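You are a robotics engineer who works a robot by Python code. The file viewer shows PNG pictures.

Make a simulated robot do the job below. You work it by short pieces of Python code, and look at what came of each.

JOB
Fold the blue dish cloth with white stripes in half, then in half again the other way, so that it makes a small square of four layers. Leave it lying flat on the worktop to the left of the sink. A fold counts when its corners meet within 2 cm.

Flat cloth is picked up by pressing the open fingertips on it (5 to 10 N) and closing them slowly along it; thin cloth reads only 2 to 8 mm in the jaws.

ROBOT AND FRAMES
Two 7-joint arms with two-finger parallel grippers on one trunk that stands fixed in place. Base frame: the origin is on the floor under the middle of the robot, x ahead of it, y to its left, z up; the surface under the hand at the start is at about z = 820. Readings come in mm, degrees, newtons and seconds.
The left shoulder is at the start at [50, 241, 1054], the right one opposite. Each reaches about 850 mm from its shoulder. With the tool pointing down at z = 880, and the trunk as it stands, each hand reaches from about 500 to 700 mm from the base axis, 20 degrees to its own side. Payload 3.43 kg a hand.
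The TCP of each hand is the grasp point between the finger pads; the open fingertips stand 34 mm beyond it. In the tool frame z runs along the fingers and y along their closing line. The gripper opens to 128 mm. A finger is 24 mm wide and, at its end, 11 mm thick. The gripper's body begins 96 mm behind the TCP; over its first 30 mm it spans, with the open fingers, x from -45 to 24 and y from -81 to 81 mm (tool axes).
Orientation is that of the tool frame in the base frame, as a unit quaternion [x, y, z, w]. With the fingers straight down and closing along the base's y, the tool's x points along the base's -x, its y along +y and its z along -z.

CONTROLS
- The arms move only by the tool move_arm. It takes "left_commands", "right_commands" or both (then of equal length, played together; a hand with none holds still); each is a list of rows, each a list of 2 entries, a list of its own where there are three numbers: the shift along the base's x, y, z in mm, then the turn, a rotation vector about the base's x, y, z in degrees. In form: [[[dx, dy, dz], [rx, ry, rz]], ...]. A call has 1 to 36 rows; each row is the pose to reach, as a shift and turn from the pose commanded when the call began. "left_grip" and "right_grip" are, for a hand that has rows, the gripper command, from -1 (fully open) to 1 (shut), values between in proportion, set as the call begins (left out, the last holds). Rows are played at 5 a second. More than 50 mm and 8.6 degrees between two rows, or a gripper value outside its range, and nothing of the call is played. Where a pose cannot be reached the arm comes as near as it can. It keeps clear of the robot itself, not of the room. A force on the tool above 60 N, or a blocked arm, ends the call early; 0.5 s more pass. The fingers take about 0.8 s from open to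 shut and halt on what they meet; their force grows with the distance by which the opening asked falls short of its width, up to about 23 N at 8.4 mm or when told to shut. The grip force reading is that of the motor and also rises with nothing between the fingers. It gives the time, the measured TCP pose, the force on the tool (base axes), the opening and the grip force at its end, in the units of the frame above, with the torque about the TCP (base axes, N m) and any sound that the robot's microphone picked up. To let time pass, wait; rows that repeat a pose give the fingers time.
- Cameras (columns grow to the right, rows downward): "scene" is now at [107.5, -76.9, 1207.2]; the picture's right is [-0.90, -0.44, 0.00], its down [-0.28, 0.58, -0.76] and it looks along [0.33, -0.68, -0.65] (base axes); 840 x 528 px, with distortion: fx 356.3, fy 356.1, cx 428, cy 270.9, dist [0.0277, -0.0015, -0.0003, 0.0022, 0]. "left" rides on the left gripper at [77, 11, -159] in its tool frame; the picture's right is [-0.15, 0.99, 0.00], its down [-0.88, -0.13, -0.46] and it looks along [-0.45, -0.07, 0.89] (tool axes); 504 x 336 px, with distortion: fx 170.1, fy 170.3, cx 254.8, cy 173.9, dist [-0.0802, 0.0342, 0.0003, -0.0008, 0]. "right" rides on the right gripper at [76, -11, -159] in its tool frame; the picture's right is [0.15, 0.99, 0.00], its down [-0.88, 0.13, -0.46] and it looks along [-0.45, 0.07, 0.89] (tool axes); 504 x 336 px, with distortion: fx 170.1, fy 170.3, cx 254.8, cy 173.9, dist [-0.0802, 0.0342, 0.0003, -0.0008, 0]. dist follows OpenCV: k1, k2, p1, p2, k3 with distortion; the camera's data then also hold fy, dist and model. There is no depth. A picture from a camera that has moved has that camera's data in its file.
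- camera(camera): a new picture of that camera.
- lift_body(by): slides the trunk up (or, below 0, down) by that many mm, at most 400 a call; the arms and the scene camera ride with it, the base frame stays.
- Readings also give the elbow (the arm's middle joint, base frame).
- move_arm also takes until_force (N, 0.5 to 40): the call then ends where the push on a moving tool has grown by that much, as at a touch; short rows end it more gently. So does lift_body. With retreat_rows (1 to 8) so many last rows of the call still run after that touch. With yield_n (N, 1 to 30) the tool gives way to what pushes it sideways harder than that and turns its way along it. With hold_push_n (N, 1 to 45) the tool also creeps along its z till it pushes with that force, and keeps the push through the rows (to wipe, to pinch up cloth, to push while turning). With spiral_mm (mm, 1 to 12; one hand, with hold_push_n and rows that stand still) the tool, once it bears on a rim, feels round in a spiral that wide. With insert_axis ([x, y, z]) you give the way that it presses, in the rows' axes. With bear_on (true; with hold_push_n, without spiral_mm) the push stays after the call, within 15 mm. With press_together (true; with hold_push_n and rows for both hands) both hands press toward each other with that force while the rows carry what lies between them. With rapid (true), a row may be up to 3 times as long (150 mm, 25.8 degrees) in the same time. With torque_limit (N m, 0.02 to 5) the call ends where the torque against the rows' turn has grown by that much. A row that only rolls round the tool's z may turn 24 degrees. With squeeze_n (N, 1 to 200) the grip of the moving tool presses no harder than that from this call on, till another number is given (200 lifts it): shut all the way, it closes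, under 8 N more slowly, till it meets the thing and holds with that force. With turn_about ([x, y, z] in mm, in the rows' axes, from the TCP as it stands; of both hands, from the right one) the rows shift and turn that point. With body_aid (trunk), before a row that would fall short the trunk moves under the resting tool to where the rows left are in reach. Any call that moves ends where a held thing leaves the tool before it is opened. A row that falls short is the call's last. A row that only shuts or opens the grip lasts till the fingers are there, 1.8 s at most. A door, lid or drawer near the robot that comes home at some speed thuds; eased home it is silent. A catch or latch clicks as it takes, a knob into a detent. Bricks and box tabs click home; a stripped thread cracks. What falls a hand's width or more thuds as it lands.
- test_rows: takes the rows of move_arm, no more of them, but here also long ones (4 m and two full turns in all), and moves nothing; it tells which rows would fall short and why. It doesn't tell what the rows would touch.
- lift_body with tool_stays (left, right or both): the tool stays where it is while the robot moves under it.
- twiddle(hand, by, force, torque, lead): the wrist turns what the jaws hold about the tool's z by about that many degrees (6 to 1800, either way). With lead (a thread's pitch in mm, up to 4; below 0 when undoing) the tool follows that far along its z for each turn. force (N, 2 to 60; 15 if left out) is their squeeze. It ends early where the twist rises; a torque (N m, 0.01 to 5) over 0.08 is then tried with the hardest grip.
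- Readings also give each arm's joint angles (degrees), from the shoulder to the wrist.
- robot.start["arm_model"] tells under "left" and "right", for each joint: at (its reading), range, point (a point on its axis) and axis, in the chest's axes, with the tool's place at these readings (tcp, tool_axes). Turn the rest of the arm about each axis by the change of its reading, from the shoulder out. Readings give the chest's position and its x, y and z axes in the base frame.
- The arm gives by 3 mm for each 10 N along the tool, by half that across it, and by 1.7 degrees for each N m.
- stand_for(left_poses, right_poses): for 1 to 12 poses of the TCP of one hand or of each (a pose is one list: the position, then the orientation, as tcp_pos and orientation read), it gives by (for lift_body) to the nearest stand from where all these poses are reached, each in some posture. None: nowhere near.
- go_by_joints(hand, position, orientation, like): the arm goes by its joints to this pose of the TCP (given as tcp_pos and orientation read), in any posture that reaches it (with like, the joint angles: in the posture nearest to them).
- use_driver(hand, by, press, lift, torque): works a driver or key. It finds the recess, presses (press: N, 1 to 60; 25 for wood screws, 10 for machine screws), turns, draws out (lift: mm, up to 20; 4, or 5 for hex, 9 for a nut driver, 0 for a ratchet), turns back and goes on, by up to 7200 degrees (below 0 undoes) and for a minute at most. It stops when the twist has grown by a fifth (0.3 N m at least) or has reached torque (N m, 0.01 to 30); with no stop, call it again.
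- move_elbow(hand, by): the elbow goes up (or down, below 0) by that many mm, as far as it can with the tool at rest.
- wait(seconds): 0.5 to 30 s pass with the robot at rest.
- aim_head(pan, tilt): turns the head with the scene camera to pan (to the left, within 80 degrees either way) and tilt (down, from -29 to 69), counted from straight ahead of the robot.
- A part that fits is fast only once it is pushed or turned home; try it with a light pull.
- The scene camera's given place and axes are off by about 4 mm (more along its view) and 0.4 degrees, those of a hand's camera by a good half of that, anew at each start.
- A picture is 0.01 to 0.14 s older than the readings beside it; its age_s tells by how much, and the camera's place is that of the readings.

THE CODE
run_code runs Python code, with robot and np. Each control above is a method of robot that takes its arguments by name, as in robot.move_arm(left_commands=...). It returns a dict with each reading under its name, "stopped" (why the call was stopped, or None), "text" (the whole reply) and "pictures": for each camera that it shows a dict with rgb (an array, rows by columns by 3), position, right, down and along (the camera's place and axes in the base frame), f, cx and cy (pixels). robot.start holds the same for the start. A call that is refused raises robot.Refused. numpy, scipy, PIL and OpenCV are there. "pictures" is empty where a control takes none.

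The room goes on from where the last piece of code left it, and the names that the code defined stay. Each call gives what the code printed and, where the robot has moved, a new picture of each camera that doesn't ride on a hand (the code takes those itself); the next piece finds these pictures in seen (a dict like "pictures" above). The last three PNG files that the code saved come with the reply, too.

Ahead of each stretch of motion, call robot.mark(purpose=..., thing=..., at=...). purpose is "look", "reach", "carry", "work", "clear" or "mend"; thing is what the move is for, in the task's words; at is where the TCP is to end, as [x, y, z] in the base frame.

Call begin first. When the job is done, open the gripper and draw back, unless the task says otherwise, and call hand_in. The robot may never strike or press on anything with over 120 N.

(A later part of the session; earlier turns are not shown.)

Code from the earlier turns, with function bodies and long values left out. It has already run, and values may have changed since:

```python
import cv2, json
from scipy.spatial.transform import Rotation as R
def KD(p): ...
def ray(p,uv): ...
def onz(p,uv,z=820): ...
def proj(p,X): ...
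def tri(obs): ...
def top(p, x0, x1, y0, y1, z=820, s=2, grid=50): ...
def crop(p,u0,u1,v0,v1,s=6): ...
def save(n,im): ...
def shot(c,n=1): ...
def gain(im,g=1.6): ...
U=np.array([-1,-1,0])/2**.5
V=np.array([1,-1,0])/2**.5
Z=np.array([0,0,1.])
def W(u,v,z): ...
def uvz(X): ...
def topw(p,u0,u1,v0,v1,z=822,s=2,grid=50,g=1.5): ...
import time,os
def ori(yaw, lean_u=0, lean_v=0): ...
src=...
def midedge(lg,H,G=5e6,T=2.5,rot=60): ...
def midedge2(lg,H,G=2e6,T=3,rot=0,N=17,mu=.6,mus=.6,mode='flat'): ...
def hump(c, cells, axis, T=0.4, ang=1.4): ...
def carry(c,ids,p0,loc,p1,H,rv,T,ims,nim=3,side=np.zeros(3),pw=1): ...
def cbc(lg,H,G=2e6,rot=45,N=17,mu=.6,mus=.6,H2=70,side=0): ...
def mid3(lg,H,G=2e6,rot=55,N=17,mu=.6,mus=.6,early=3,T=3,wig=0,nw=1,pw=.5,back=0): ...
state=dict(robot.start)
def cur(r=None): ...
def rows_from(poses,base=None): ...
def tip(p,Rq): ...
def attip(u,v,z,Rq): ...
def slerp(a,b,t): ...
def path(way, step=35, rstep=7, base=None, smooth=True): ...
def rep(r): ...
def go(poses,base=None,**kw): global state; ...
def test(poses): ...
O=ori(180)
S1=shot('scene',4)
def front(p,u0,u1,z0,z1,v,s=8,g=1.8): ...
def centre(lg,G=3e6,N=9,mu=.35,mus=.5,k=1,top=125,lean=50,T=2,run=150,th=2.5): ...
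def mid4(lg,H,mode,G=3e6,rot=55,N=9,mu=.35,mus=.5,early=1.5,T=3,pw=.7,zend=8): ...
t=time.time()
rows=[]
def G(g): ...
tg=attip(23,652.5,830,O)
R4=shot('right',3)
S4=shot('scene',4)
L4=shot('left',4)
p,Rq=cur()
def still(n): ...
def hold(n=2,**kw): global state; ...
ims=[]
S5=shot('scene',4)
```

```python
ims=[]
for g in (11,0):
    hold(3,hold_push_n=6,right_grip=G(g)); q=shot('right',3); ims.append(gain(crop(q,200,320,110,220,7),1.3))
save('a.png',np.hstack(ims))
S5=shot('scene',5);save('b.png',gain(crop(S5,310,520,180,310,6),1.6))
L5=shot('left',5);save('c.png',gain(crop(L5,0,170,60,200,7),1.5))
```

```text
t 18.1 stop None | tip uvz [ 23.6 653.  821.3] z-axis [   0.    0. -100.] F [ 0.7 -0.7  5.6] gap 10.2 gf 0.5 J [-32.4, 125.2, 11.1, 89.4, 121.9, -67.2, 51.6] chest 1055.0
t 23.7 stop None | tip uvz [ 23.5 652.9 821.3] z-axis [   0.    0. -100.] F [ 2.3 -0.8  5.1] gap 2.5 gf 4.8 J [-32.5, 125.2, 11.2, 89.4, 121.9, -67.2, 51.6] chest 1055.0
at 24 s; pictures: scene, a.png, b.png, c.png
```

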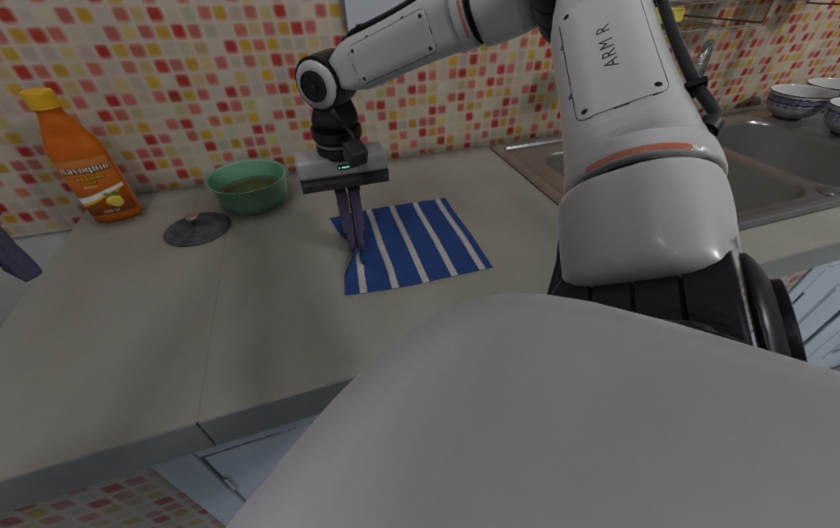

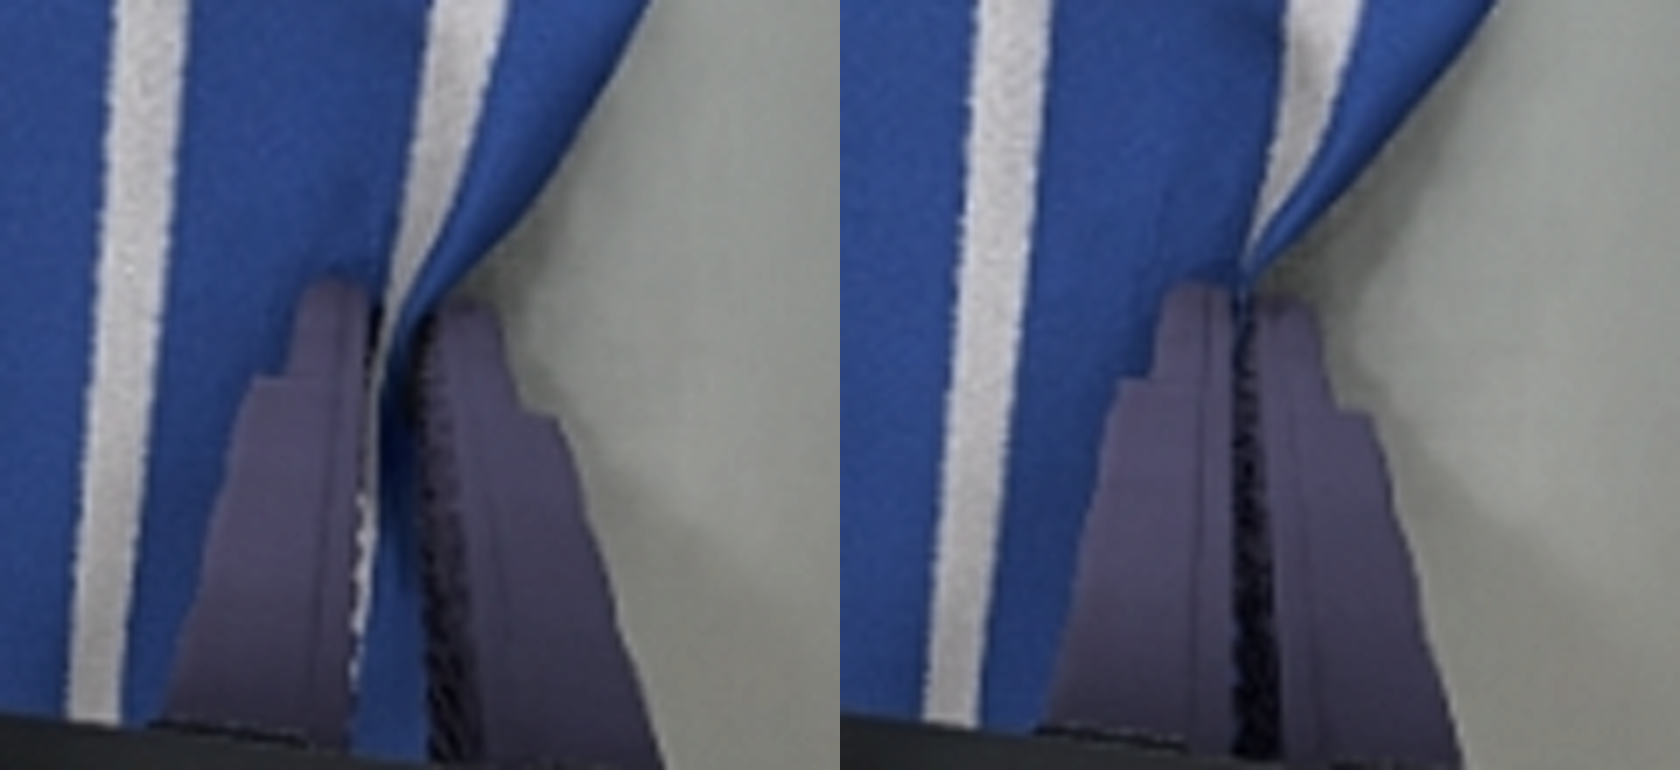

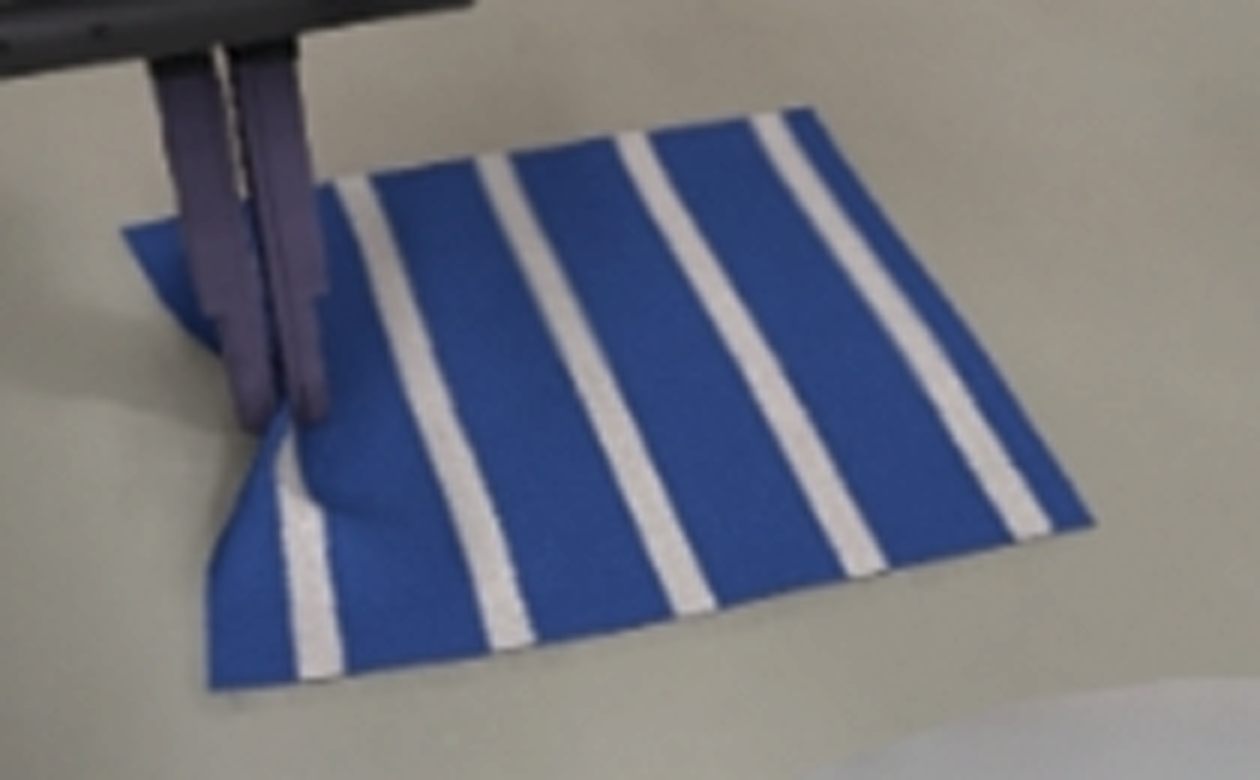

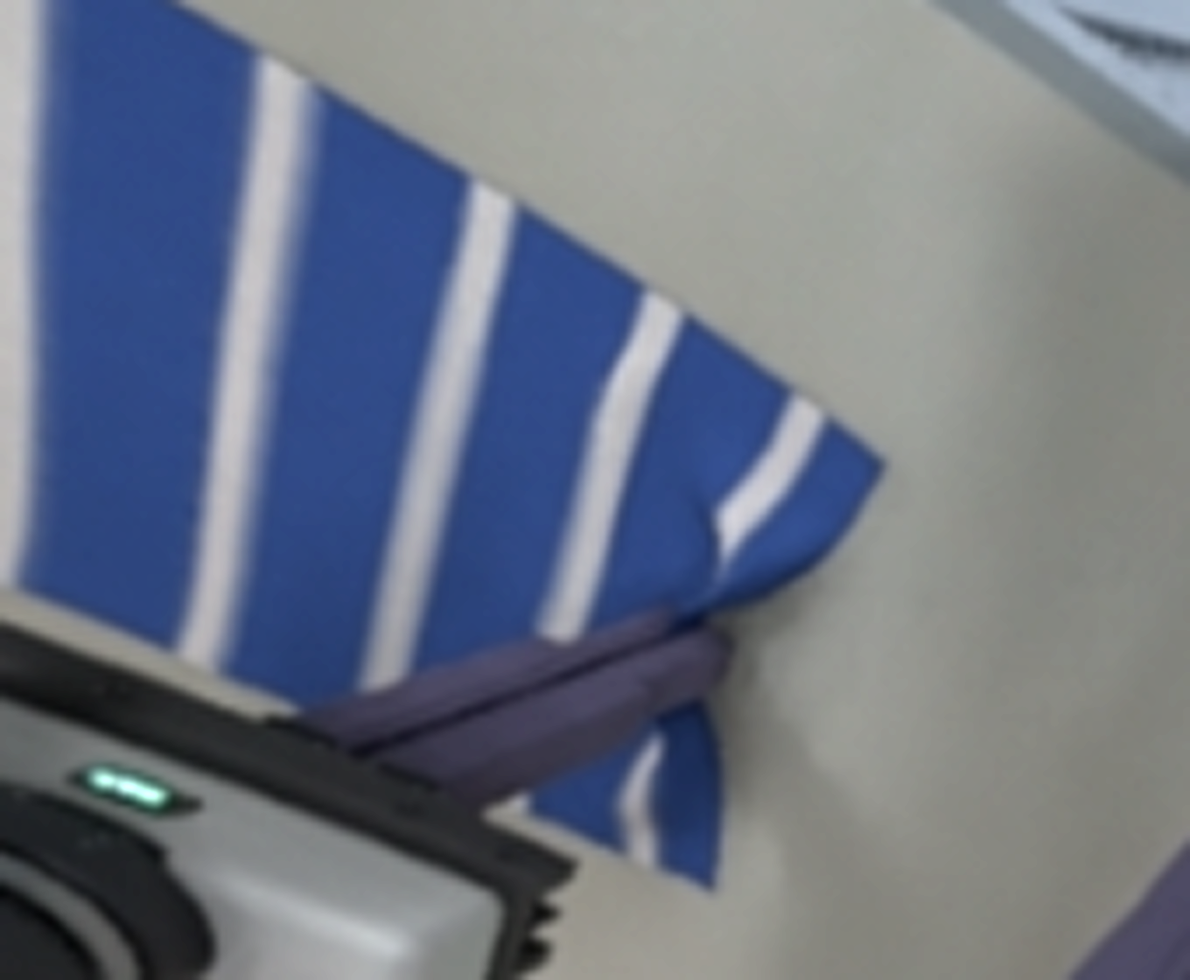

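```python
src2=src.replace("d=(x[2:]-2*x[1:-1]+x[:-2])*kb;","d=s.bend(x[2:]-2*x[1:-1]+x[:-2])*kb;").replace("d=(x[:,2:]-2*x[:,1:-1]+x[:,:-2])*kb;","d=s.bend(x[:,2:]-2*x[:,1:-1]+x[:,:-2])*kb;")
src2=src2.replace("    def broad(s):","""    ANG=True
    def bend(s,d):
        if not s.ANG: return d
        a=2*np.arcsin(np.minimum(np.sqrt((d*d).sum(-1,keepdims=True))/(2*s.h),.99))+1e-6
        return d*np.minimum(a/np.sin(a),6)
    def broad(s):""")
exec(src2)
def mid5(lg,H,ang=True,G=3e6,rot=55,N=15,mu=.3,mus=.5,early=3,T=3,pw=.5,zend=8,rot_end=None,H2=0):
    c=Cloth(N=N,lg=lg,G=G,mu=mu,mus=mus);c.ANG=ang;h=c.h;m=N//2;ims=[]
    ids,p0,loc,w=hump(c,[[c.idx(i,j) for j in (m-1,m,m+1)] for i in (0,1,2)],np.array([1.,0,0]),ang=1.48,T=.6)
    ims.append(c.draw(35,-15,W=220,sc=.6))
    p1=np.array([c.L-3*h,p0[1],zend])
    def f(t):
        s=(1-np.cos(np.pi*t))/2
        p=p0+(p1-p0)*s+np.array([0,0,(H+H2*s)*max(0,np.sin(np.pi*t))**pw]);return p+R.from_euler('y',rot*min(1,t*early),degrees=True).apply(loc)
    for k in range(4):
        c.move(ids,lambda t:f((k+t)/4),T/4);ims.append(c.draw(35,-15,W=220,sc=.6))
    c.move(None,None,.6);ims.append(c.draw(W=220,sc=.6))
    return c,np.hstack(ims)
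t=time.time();rows=[]
for kw in [dict(lg=lg,H=H) for lg in (9,14) for H in (20,40,65,90)]:
    c,im=mid5(**kw);rows.append(im);print(kw,c.corners().round().tolist(),round(time.time()-t))
save('m1.png',np.vstack(rows))
```

```text
{'lg': 9, 'H': 20} [[177.0, 0.0, 5.0], [246.0, -0.0, 0.0], [246.0, 243.0, 0.0], [177.0, 243.0, 5.0]] 8
{'lg': 9, 'H': 40} [[197.0, -0.0, 5.0], [239.0, 0.0, 0.0], [239.0, 243.0, 0.0], [197.0, 243.0, 5.0]] 15
{'lg': 9, 'H': 65} [[196.0, 7.0, 5.0], [230.0, 0.0, 0.0], [230.0, 243.0, 0.0], [196.0, 236.0, 5.0]] 22
{'lg': 9, 'H': 90} [[188.0, 26.0, 5.0], [219.0, -0.0, 0.0], [219.0, 243.0, 0.0], [188.0, 218.0, 5.0]] 29
{'lg': 14, 'H': 20} [[210.0, -0.0, 2.0], [244.0, -0.0, 0.0], [244.0, 243.0, 0.0], [210.0, 243.0, 2.0]] 38
{'lg': 14, 'H': 40} [[178.0, 12.0, 7.0], [241.0, 0.0, 0.0], [241.0, 243.0, 0.0], [178.0, 231.0, 7.0]] 46
{'lg': 14, 'H': 65} [[163.0, 5.0, 5.0], [233.0, 0.0, 0.0], [233.0, 243.0, 0.0], [163.0, 238.0, 5.0]] 56
{'lg': 14, 'H': 90} [[229.0, 16.0, 16.0], [221.0, 0.0, 0.0], [221.0, 243.0, 0.0], [229.0, 227.0, 16.0]] 65
at 24 s; pictures: m1.png
```

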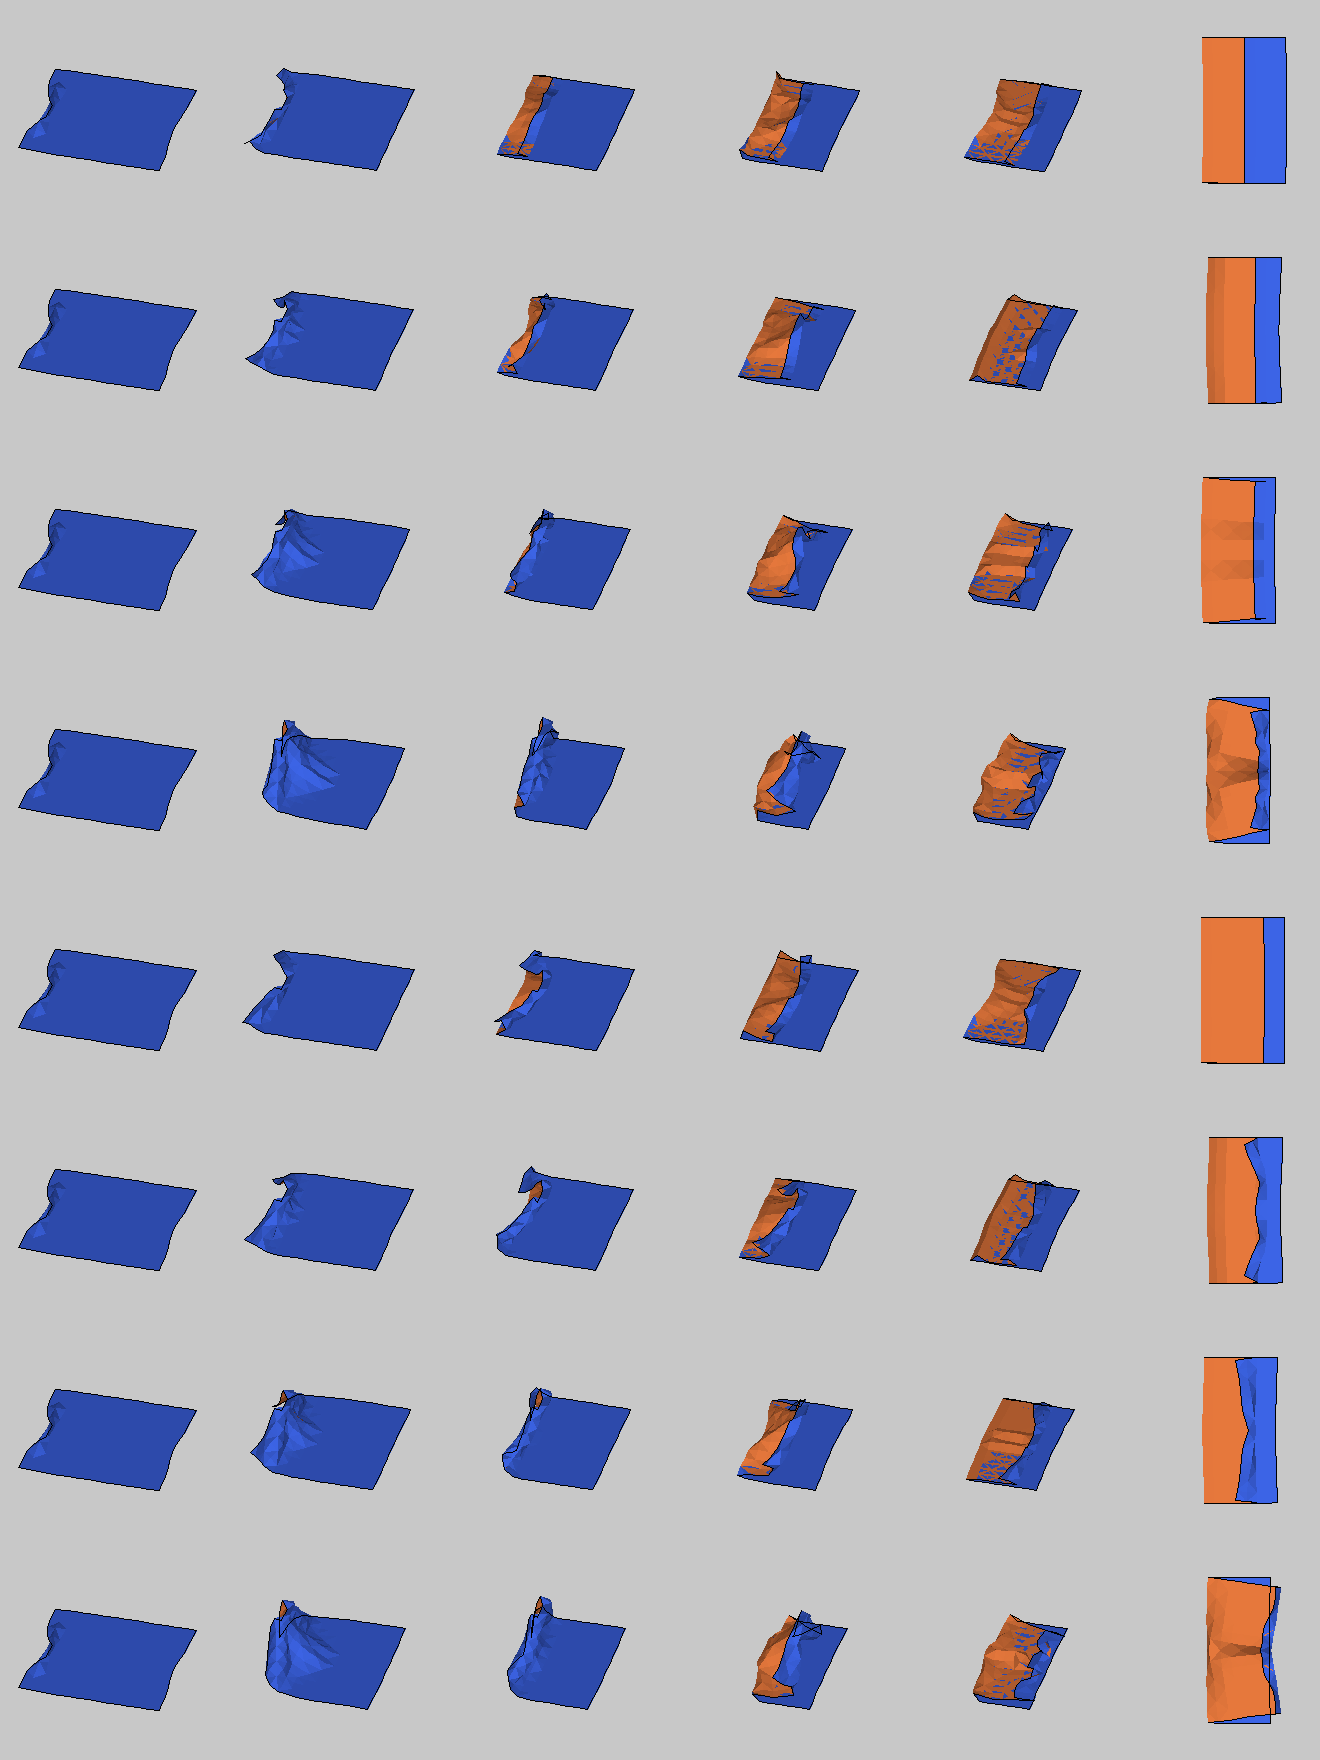

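```python
def look(tag='',zz=821,box=(-40,320,490,830),n=4):
    global Sx,Lx,Rx
    Sx=shot('scene',n);Lx=shot('left',n);Rx=shot('right',n)
    save('a.png',gain(crop(Sx,310,540,165,310,6),1.6))
    save('b.png',np.hstack([gain(crop(Lx,0,170,40,210,4),1.4),gain(cv2.resize(Rx['rgb'][0:260,40:460],(1098,680),interpolation=cv2.INTER_CUBIC),1.2)]))
    save('c.png',np.hstack([topw(p,*box,z=zz,s=1.7) for p in (Sx,Lx,Rx)]))
robot.mark(purpose='work',thing='blue dish cloth with white stripes',at=[float(a) for a in attip(200,653,832,ori(180,52))[0]])
way=[(24,826,0),(26,833,4),(31,839,10),(38,843,17),(47,845,24),(57,846,31),(67,846,38),(77,846,44),(85,846,48),(89,846,50)]
r=go([attip(u,653,z,ori(180,a)) for u,z,a in way])
look()
```

```text
t 26.2 stop None | tip uvz [ 90.2 653.1 842.6] z-axis [-76.  -0. -64.] F [-0.4 -0.4  0.5] gap 2.5 gf 4.8 J [47.4, 107.8, -70.1, 85.0, 158.8, -60.9, -2.1] chest 1055.4
at 26 s; pictures: scene, a.png, b.png, c.png
```

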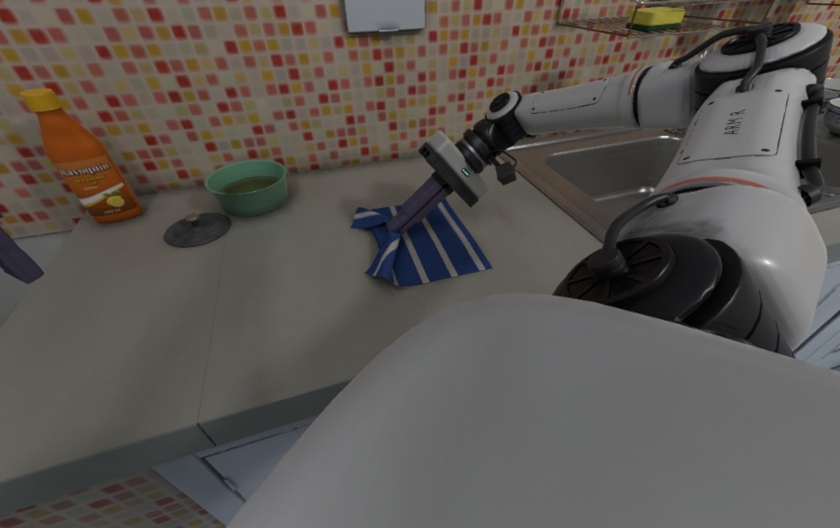

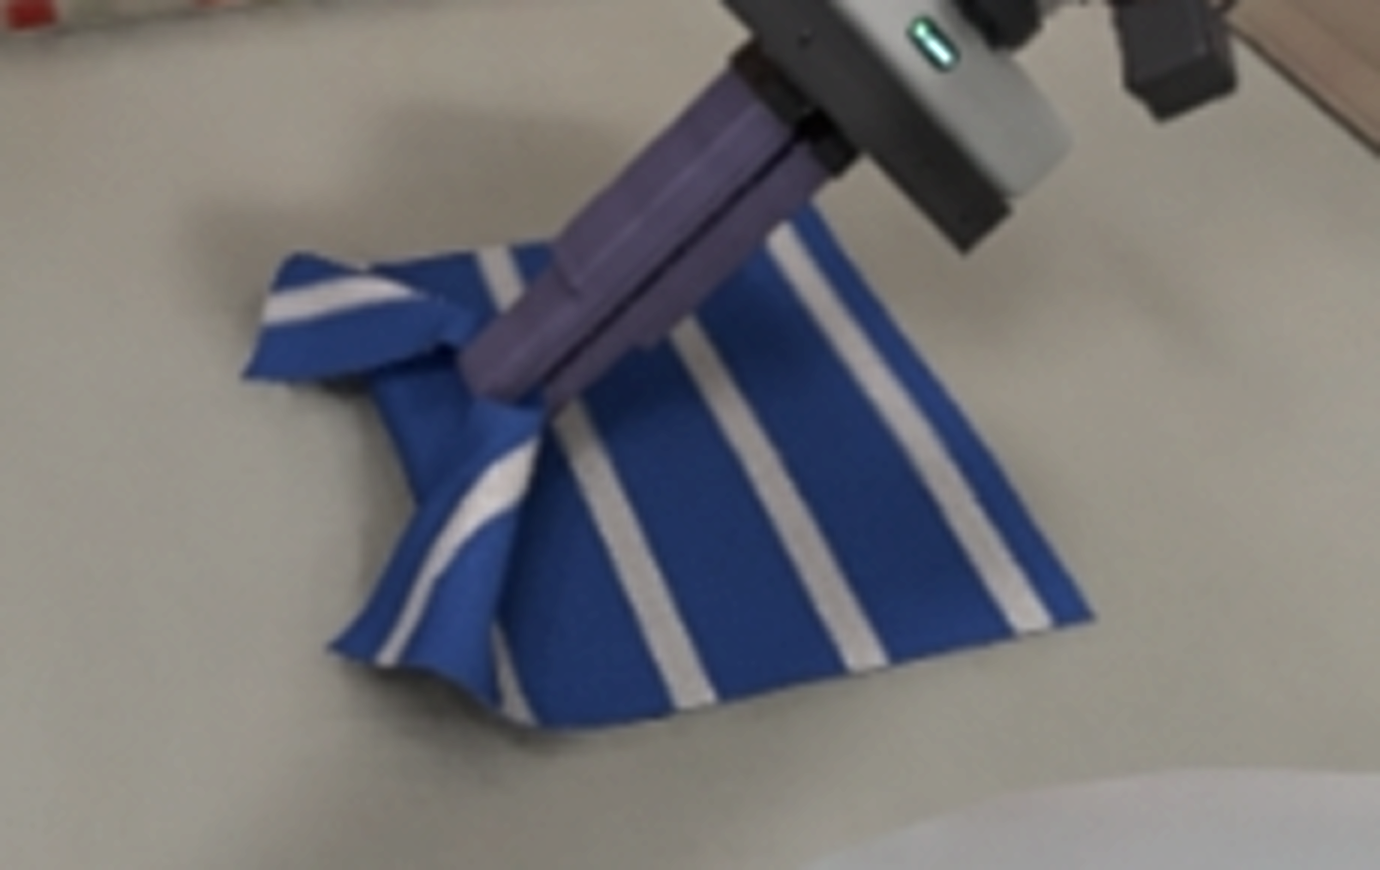

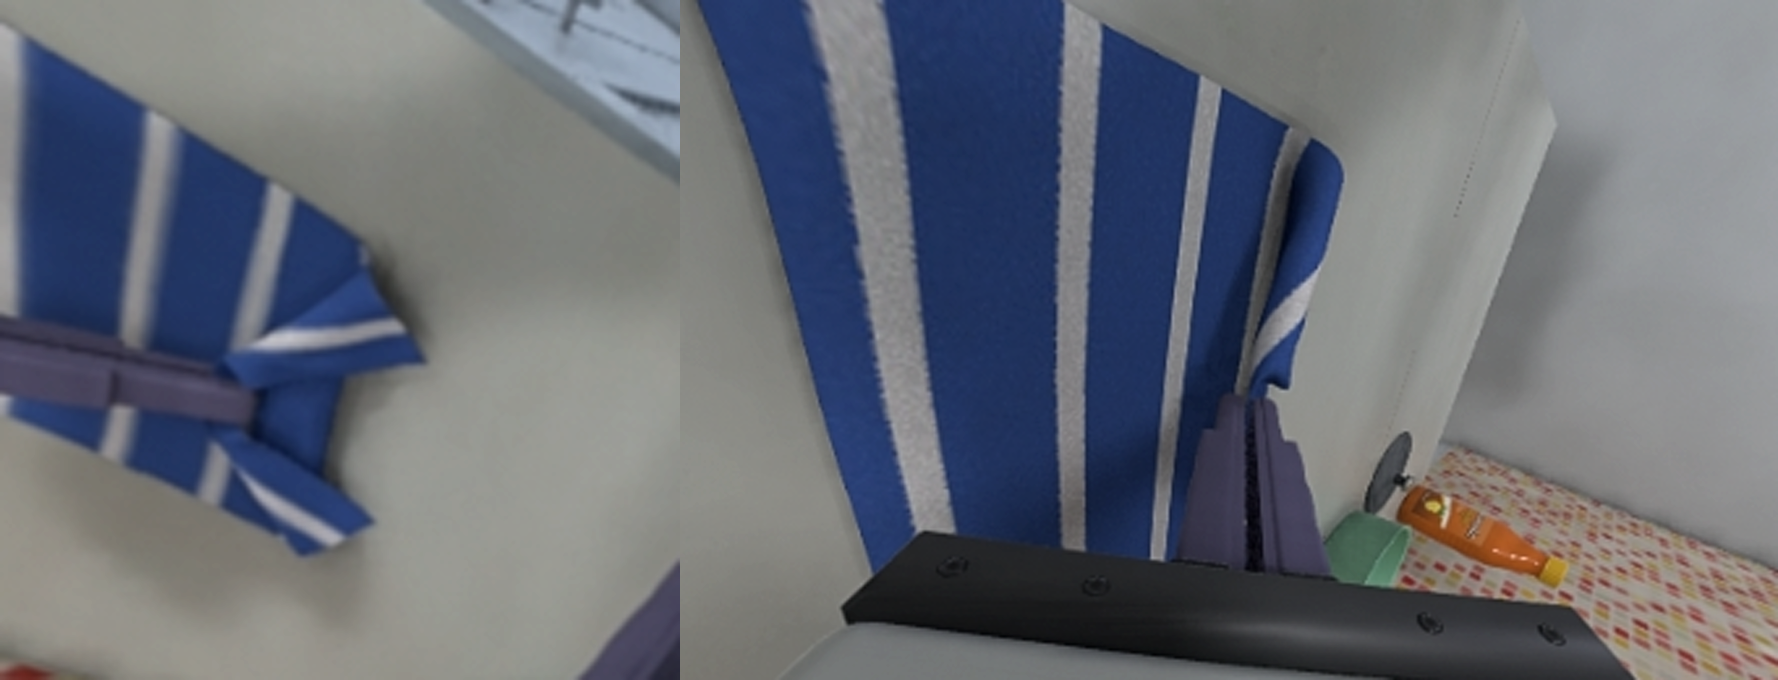

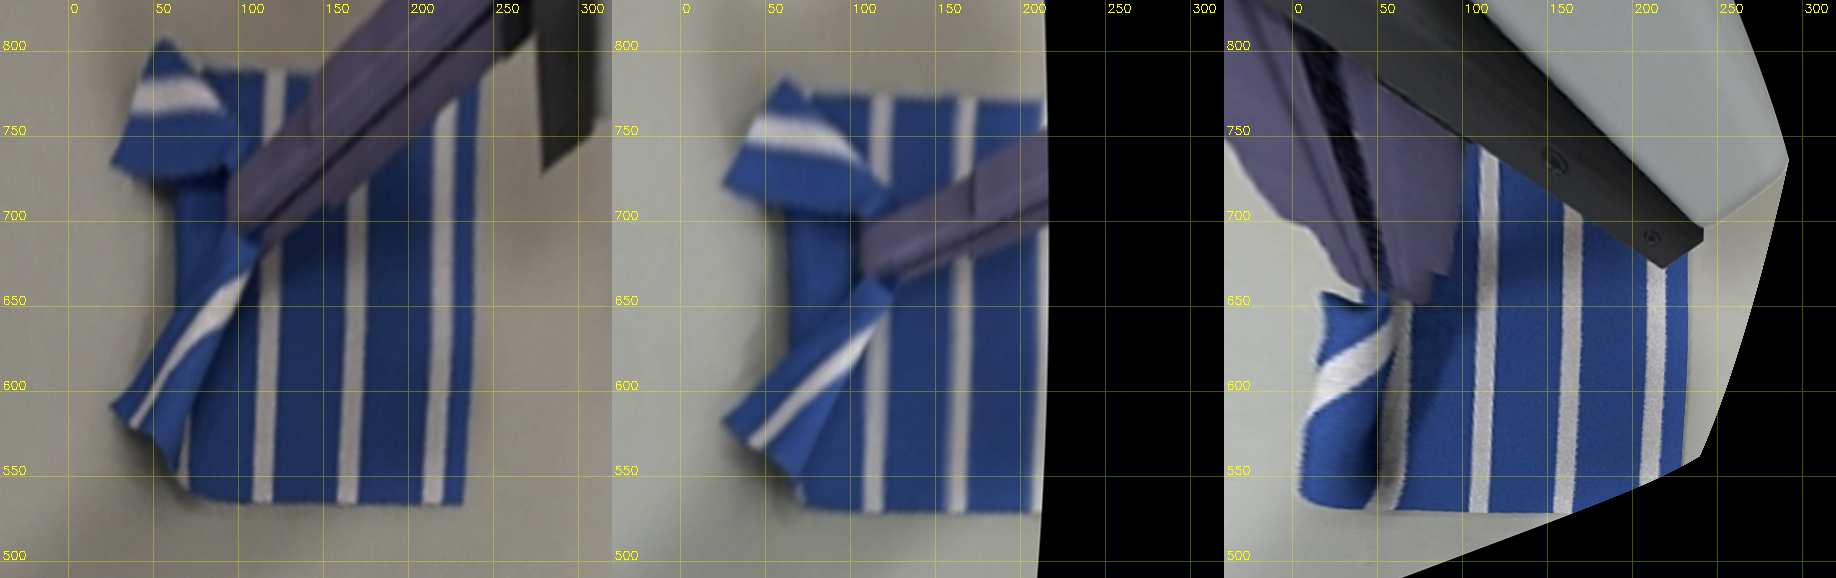

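```python
from scipy.optimize import least_squares
pairs=[(S4,821,(9.5,539.5),(9,533.5)),(S4,821,(255,534),(250.5,528.5)),(S4,821,(13,787),(11,773)),(S4,821,(263,787),(254,771.5)),
       (S1,822,(10.5,676),(9,668)),(S1,822,(256,670),(250,663.5)),(S1,822,(21.5,926),(18.5,904)),(S1,822,(261,923),(252,904))]
def adj(p,x):
    q=dict(p);M=R.from_rotvec(x[3:],degrees=True);q['position']=p['position']+x[:3]
    for k in ('right','down','along'):q[k]=M.apply(p[k])
    return q
def res(x):
    e=[proj(adj(p,x),W(*b,821.))[0]-proj(p,W(*a,z))[0] for p,z,a,b in pairs]
    return np.r_[np.ravel(e)/.5,x[:3]/4,x[3:]/.4]
SX=least_squares(res,np.zeros(6)).x;print(np.round(SX,2).tolist(),res(SX)*.5)
_shot=shot
def shot(c,n=1):
    p=_shot(c,n);return adj(p,SX) if c=='scene' else p
Sa=adj(Sx,SX)
def fa(u,v):return (310+(u+.5)/6-.5,165+(v+.5)/6-.5)
def fb(u,v):return ((u+.5)/4-.5,40+(v+.5)/4-.5)
for n,a,b in [('near corner',(330,650),(426,363)),('far corner',(243,378),(375,522)),('far ridge',(295,253),(303,555))]:
    X,e=tri([(Sa,fa(*a)),(Lx,fb(*b))]);print(n,uvz(X),e)
def sim_now(lg,N=15,G=3e6,mu=.3,mus=.5,ang=True,js=None):
    c=Cloth(N=N,lg=lg,G=G,mu=mu,mus=mus);c.ANG=ang;h=c.h;m=N//2;c.x+=[9,531,0]
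    js=js or ((m-1,m,m+1) if N%2 else (m-1,m))
    ids=np.array([c.idx(i,j) for i in (0,1,2) for j in js]);X0=c.x.reshape(-1,3)[ids].copy();I=np.repeat([0,1,2],len(js))
    x2=9+2*h;xe=23.5
    def shp(t):
        g=2*h*(1-t)+2.5*t;X=X0.copy();xi=x2+(xe+1.25-x2)*t
        X[:,0]=xi-g+g*I/2;X[I==1,2]=np.sqrt(max(0,h*h-g*g/4));return X
    c.move(ids,shp,.8);loc=shp(1)-[xe,652.5,0]
    c.ids=ids;c.loc=loc;c.pose=np.array([xe,652.5,0,0])
    simgo(c,[(u,652.5,z-821-2*(z>830),a) for u,z,a in way])
    return c
def simgo(c,ws,dt=.2):
    A=np.vstack([c.pose,np.array(ws,float)])
    def f(t):
        q=np.array([np.interp(t*(len(A)-1),np.arange(len(A)),A[:,k]) for k in range(4)]);return q[:3]+R.from_euler('y',q[3],degrees=True).apply(c.loc)
    c.move(c.ids,f,dt*len(ws));c.pose=A[-1]
def dr(c,**k): return [c.draw(40,10,W=260,sc=.75,c=(130,652,20)),c.draw(W=260,sc=.85,c=(130,652,0))]
sims={};rows=[]
for key in [(10,15,3e6),(14,15,3e6),(18,15,3e6),(24,15,3e6),(10,14,3e6),(14,14,3e6),(18,14,3e6),(14,14,1e7)]:
    c=sim_now(key[0],N=key[1],G=key[2]);sims[key]=c;rows.append(np.vstack(dr(c)));print(key,c.corners().round().tolist())
save('m1.png',np.hstack(rows))
```

```text
[2.14, -4.61, -1.51, 0.51, 0.43, 0.24] [ 0.2 -0.1  0.3  0.1  0.  -0.2 -0.2  0.4 -0.1 -0.3 -0.4 -0.4  0.1  0.6
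  0.1  0.1  0.3 -0.6 -0.2  0.6  0.5  0.3]
near corner [ 23.6 582.8 821. ] [array([ 0. , -0.1]), array([ 0.1, -0. ])]
far corner [ 22.8 720.5 821.7] [array([ 0. , -0.2]), array([ 0.1, -0. ])]
far ridge [ 49.2 763.5 837.1] [array([-0.1,  0.3]), array([-0.3,  0.1])]
(10, 15, 3000000.0) [[45.0, 556.0, 0.0], [240.0, 531.0, 0.0], [240.0, 774.0, 0.0], [45.0, 749.0, 0.0]]
(14, 15, 3000000.0) [[38.0, 564.0, 0.0], [240.0, 531.0, 0.0], [240.0, 774.0, 0.0], [38.0, 741.0, 0.0]]
(18, 15, 3000000.0) [[25.0, 583.0, 0.0], [240.0, 531.0, 0.0], [240.0, 774.0, 0.0], [25.0, 722.0, 0.0]]
(24, 15, 3000000.0) [[28.0, 585.0, 0.0], [240.0, 531.0, 0.0], [240.0, 774.0, 0.0], [28.0, 720.0, 0.0]]
(10, 14, 3000000.0) [[71.0, 539.0, 5.0], [239.0, 531.0, 0.0], [239.0, 774.0, 0.0], [71.0, 766.0, 5.0]]
(14, 14, 3000000.0) [[23.0, 574.0, 0.0], [239.0, 531.0, 0.0], [239.0, 774.0, 0.0], [23.0, 731.0, 0.0]]
(18, 14, 3000000.0) [[23.0, 578.0, 0.0], [239.0, 531.0, 0.0], [239.0, 774.0, 0.0], [23.0, 727.0, 0.0]]
(14, 14, 10000000.0) [[67.0, 541.0, 3.0], [234.0, 531.0, 0.0], [234.0, 774.0, 0.0], [67.0, 764.0, 2.0]]
at 26 s; pictures: none, as the robot has not moved
```

View /workdir/runs/start0/m1.png

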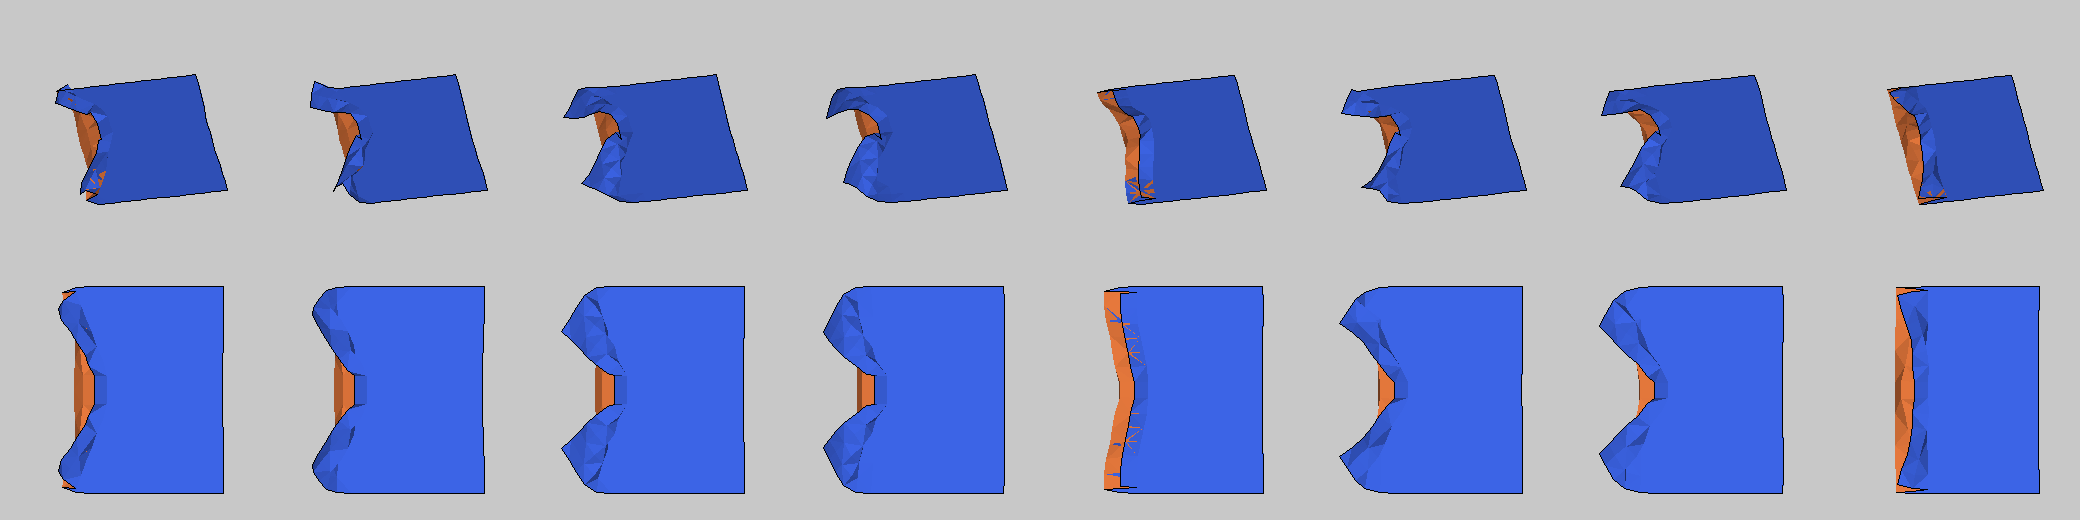

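```python
import copy
def overlay(p,c,box,s,g=1.5):
    u0,u1,v0,v1=box;im=gain(crop(p,*box,s),g)
    for e in (c.x[0],c.x[-1],c.x[:,0],c.x[:,-1]):
        X=e[:,:1]*U+e[:,1:2]*V+(e[:,2:]+821)*Z;q=(proj(p,X)-[u0,v0]+.5)*s
        cv2.polylines(im,[q.round().astype(np.int32)],False,(255,60,0),1)
    return im
save('m0.png',np.hstack([overlay(Sa,sims[k],(340,420,190,300),5) for k in [(18,15,3e6),(24,15,3e6),(14,14,3e6),(18,14,3e6)]]))
def cont(c0,ws,nim=4):
    c=copy.deepcopy(c0);ims=[]
    for part in np.array_split(np.array(ws),nim):
        simgo(c,part);ims.append(c.draw(40,10,W=230,sc=.7,c=(130,652,20)))
    c1=c.corners().round().tolist()
    c.move(None,None,.6);ims.append(c.draw(W=230,sc=.75,c=(130,652,0)))
    return c,c1,np.hstack(ims)
def prof(zs,a=50,ue=200,n=12,vs=None):
    us=np.linspace(89,ue,n+1)[1:];t=np.linspace(0,1,n+1)[1:]
    return [(u,652.5+(0 if vs is None else np.interp(k,np.linspace(0,1,len(vs)),vs)),np.interp(k,np.linspace(0,1,len(zs)),zs),a) for u,k in zip(us,t)]
rows=[];t=time.time()
for key in [(18,15,3e6),(18,14,3e6)]:
    for zs in ([23,23,23,23,10],[23,10,10,10,10],[23,45,55,45,10],[23,75,85,60,10]):
        c,c1,im=cont(sims[key],prof(zs));rows.append(im);print(key,zs,c1,c.corners().round().tolist(),round(time.time()-t))
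save('m2.png',np.vstack(rows))
```

```text
(18, 15, 3000000.0) [23, 23, 23, 23, 10] [[229.0, 540.0, 4.0], [244.0, 531.0, 0.0], [244.0, 774.0, 0.0], [229.0, 765.0, 4.0]] [[236.0, 531.0, 2.0], [244.0, 531.0, 0.0], [244.0, 774.0, 0.0], [236.0, 774.0, 2.0]] 8
(18, 15, 3000000.0) [23, 10, 10, 10, 10] [[215.0, 538.0, 3.0], [248.0, 531.0, 0.0], [248.0, 774.0, 0.0], [215.0, 767.0, 3.0]] [[222.0, 531.0, 2.0], [248.0, 531.0, 0.0], [248.0, 774.0, 0.0], [222.0, 774.0, 2.0]] 15
(18, 15, 3000000.0) [23, 45, 55, 45, 10] [[128.0, 578.0, 11.0], [241.0, 531.0, 0.0], [241.0, 774.0, 0.0], [128.0, 727.0, 11.0]] [[238.0, 531.0, 2.0], [241.0, 531.0, 0.0], [241.0, 774.0, 0.0], [238.0, 774.0, 2.0]] 21
(18, 15, 3000000.0) [23, 75, 85, 60, 10] [[163.0, 546.0, 5.0], [240.0, 531.0, 0.0], [240.0, 774.0, 0.0], [163.0, 759.0, 5.0]] [[240.0, 531.0, 2.0], [240.0, 531.0, 0.0], [240.0, 774.0, 0.0], [240.0, 774.0, 2.0]] 29
(18, 14, 3000000.0) [23, 23, 23, 23, 10] [[224.0, 540.0, 3.0], [242.0, 531.0, 0.0], [242.0, 774.0, 0.0], [168.0, 762.0, 25.0]] [[224.0, 532.0, 2.0], [242.0, 531.0, 0.0], [244.0, 774.0, 0.0], [225.0, 775.0, 2.0]] 35
(18, 14, 3000000.0) [23, 10, 10, 10, 10] [[225.0, 539.0, 4.0], [244.0, 531.0, 0.0], [244.0, 774.0, 0.0], [226.0, 765.0, 4.0]] [[226.0, 531.0, 2.0], [244.0, 531.0, 0.0], [245.0, 774.0, 0.0], [226.0, 774.0, 2.0]] 41
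(18, 14, 3000000.0) [23, 45, 55, 45, 10] [[158.0, 549.0, 8.0], [240.0, 531.0, 0.0], [240.0, 774.0, 0.0], [126.0, 727.0, 0.0]] [[222.0, 532.0, 2.0], [240.0, 531.0, 0.0], [240.0, 774.0, 0.0], [149.0, 724.0, 0.0]] 47
(18, 14, 3000000.0) [23, 75, 85, 60, 10] [[109.0, 626.0, 13.0], [239.0, 531.0, 0.0], [239.0, 774.0, 0.0], [109.0, 677.0, 17.0]] [[116.0, 607.0, 0.0], [240.0, 531.0, 0.0], [240.0, 774.0, 0.0], [119.0, 698.0, 0.0]] 51
at 26 s; pictures: m0.png, m2.png
```

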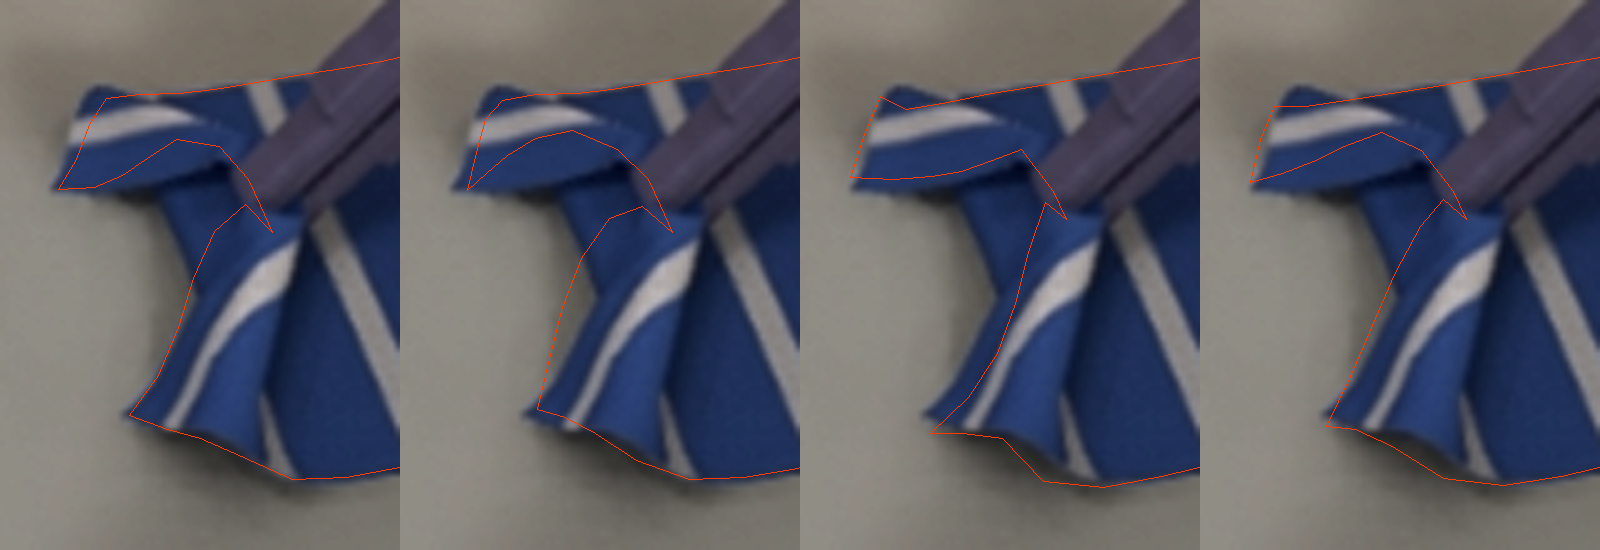

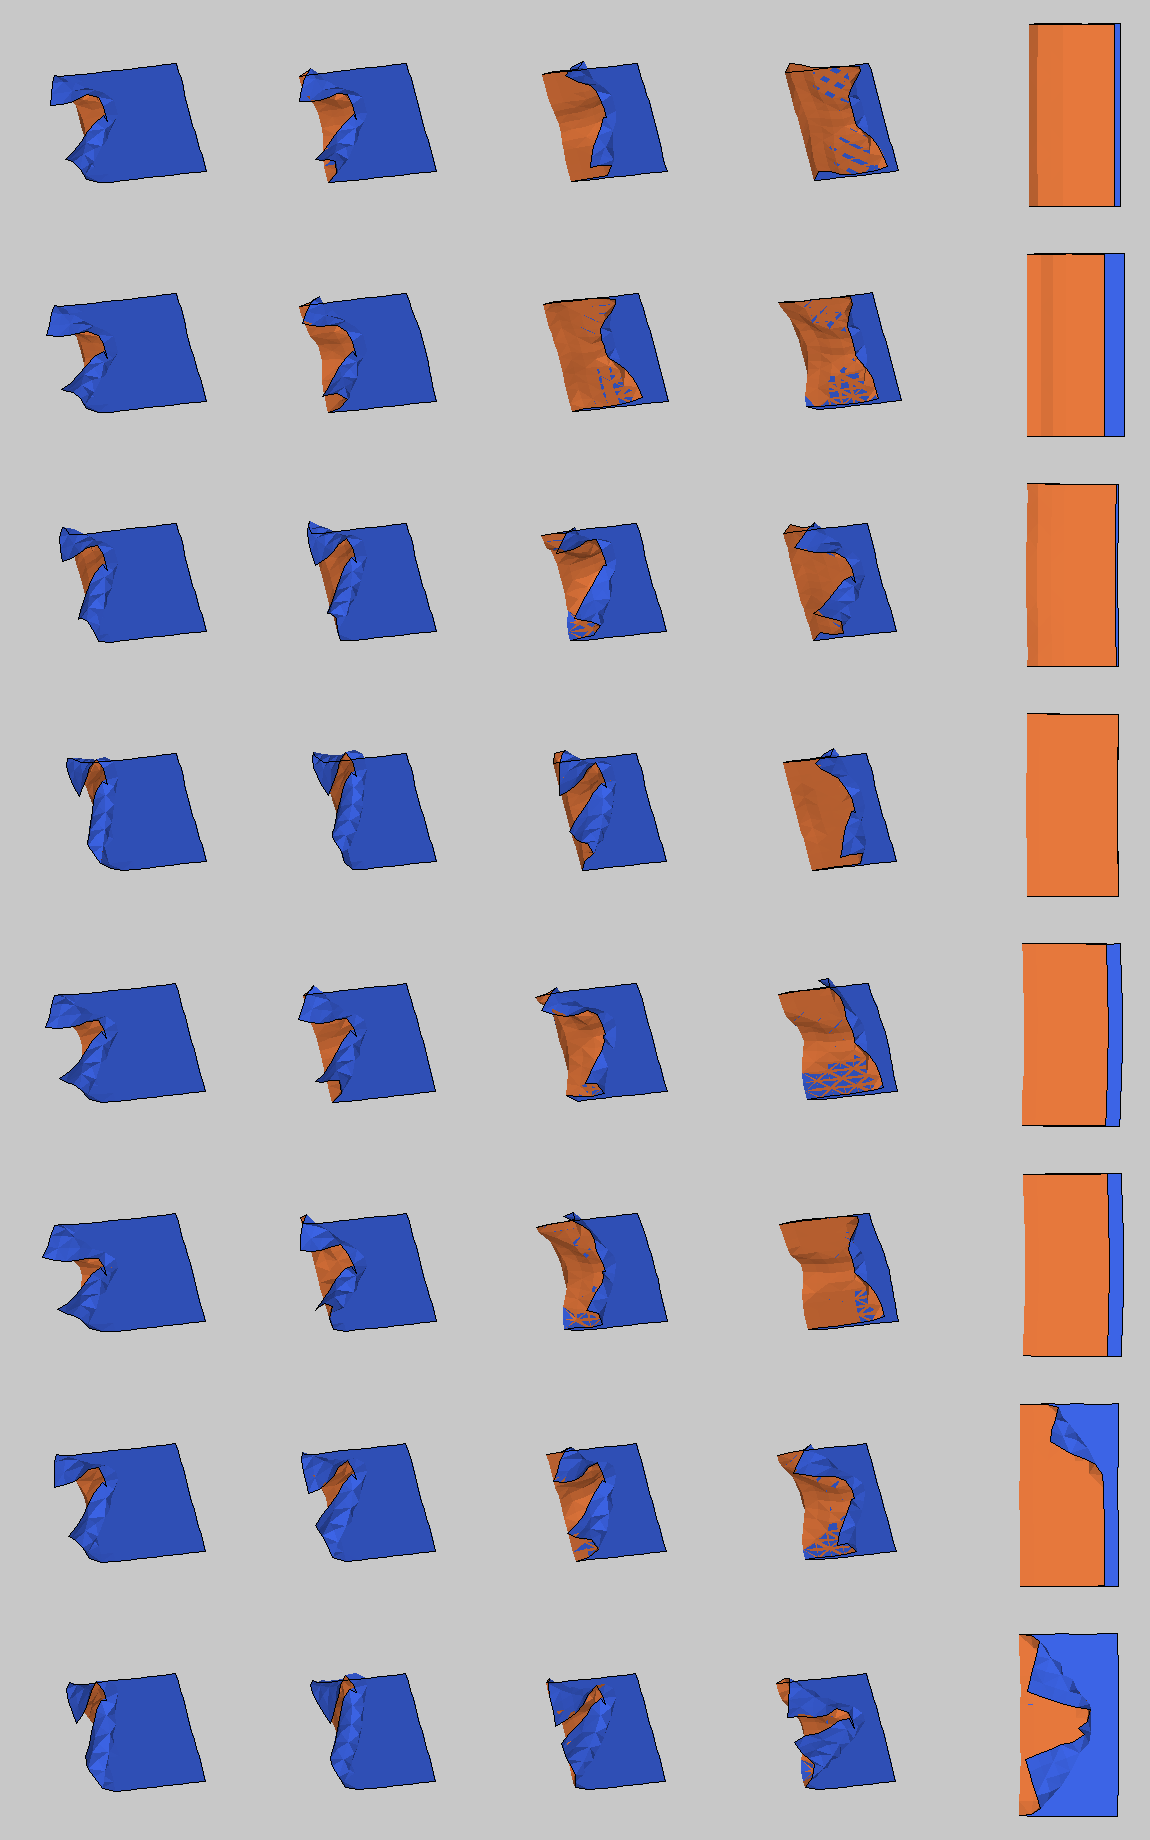

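```python
way2=[(94,841),(102,838),(112,836),(122,836),(132,836),(141,836),(147,836),(150,836)]
r=go([attip(u,653,z,ori(180,50)) for u,z in way2])
look()
```

```text
t 28.4 stop None | tip uvz [149.5 652.2 835.4] z-axis [-76.  -0. -65.] F [ 0.2 -0.1 -0.7] gap 2.5 gf 4.6 J [64.0, 109.2, -84.0, 77.9, 155.0, -70.3, -5.0] chest 1051.3
at 28 s; pictures: scene, a.png, b.png, c.png
```

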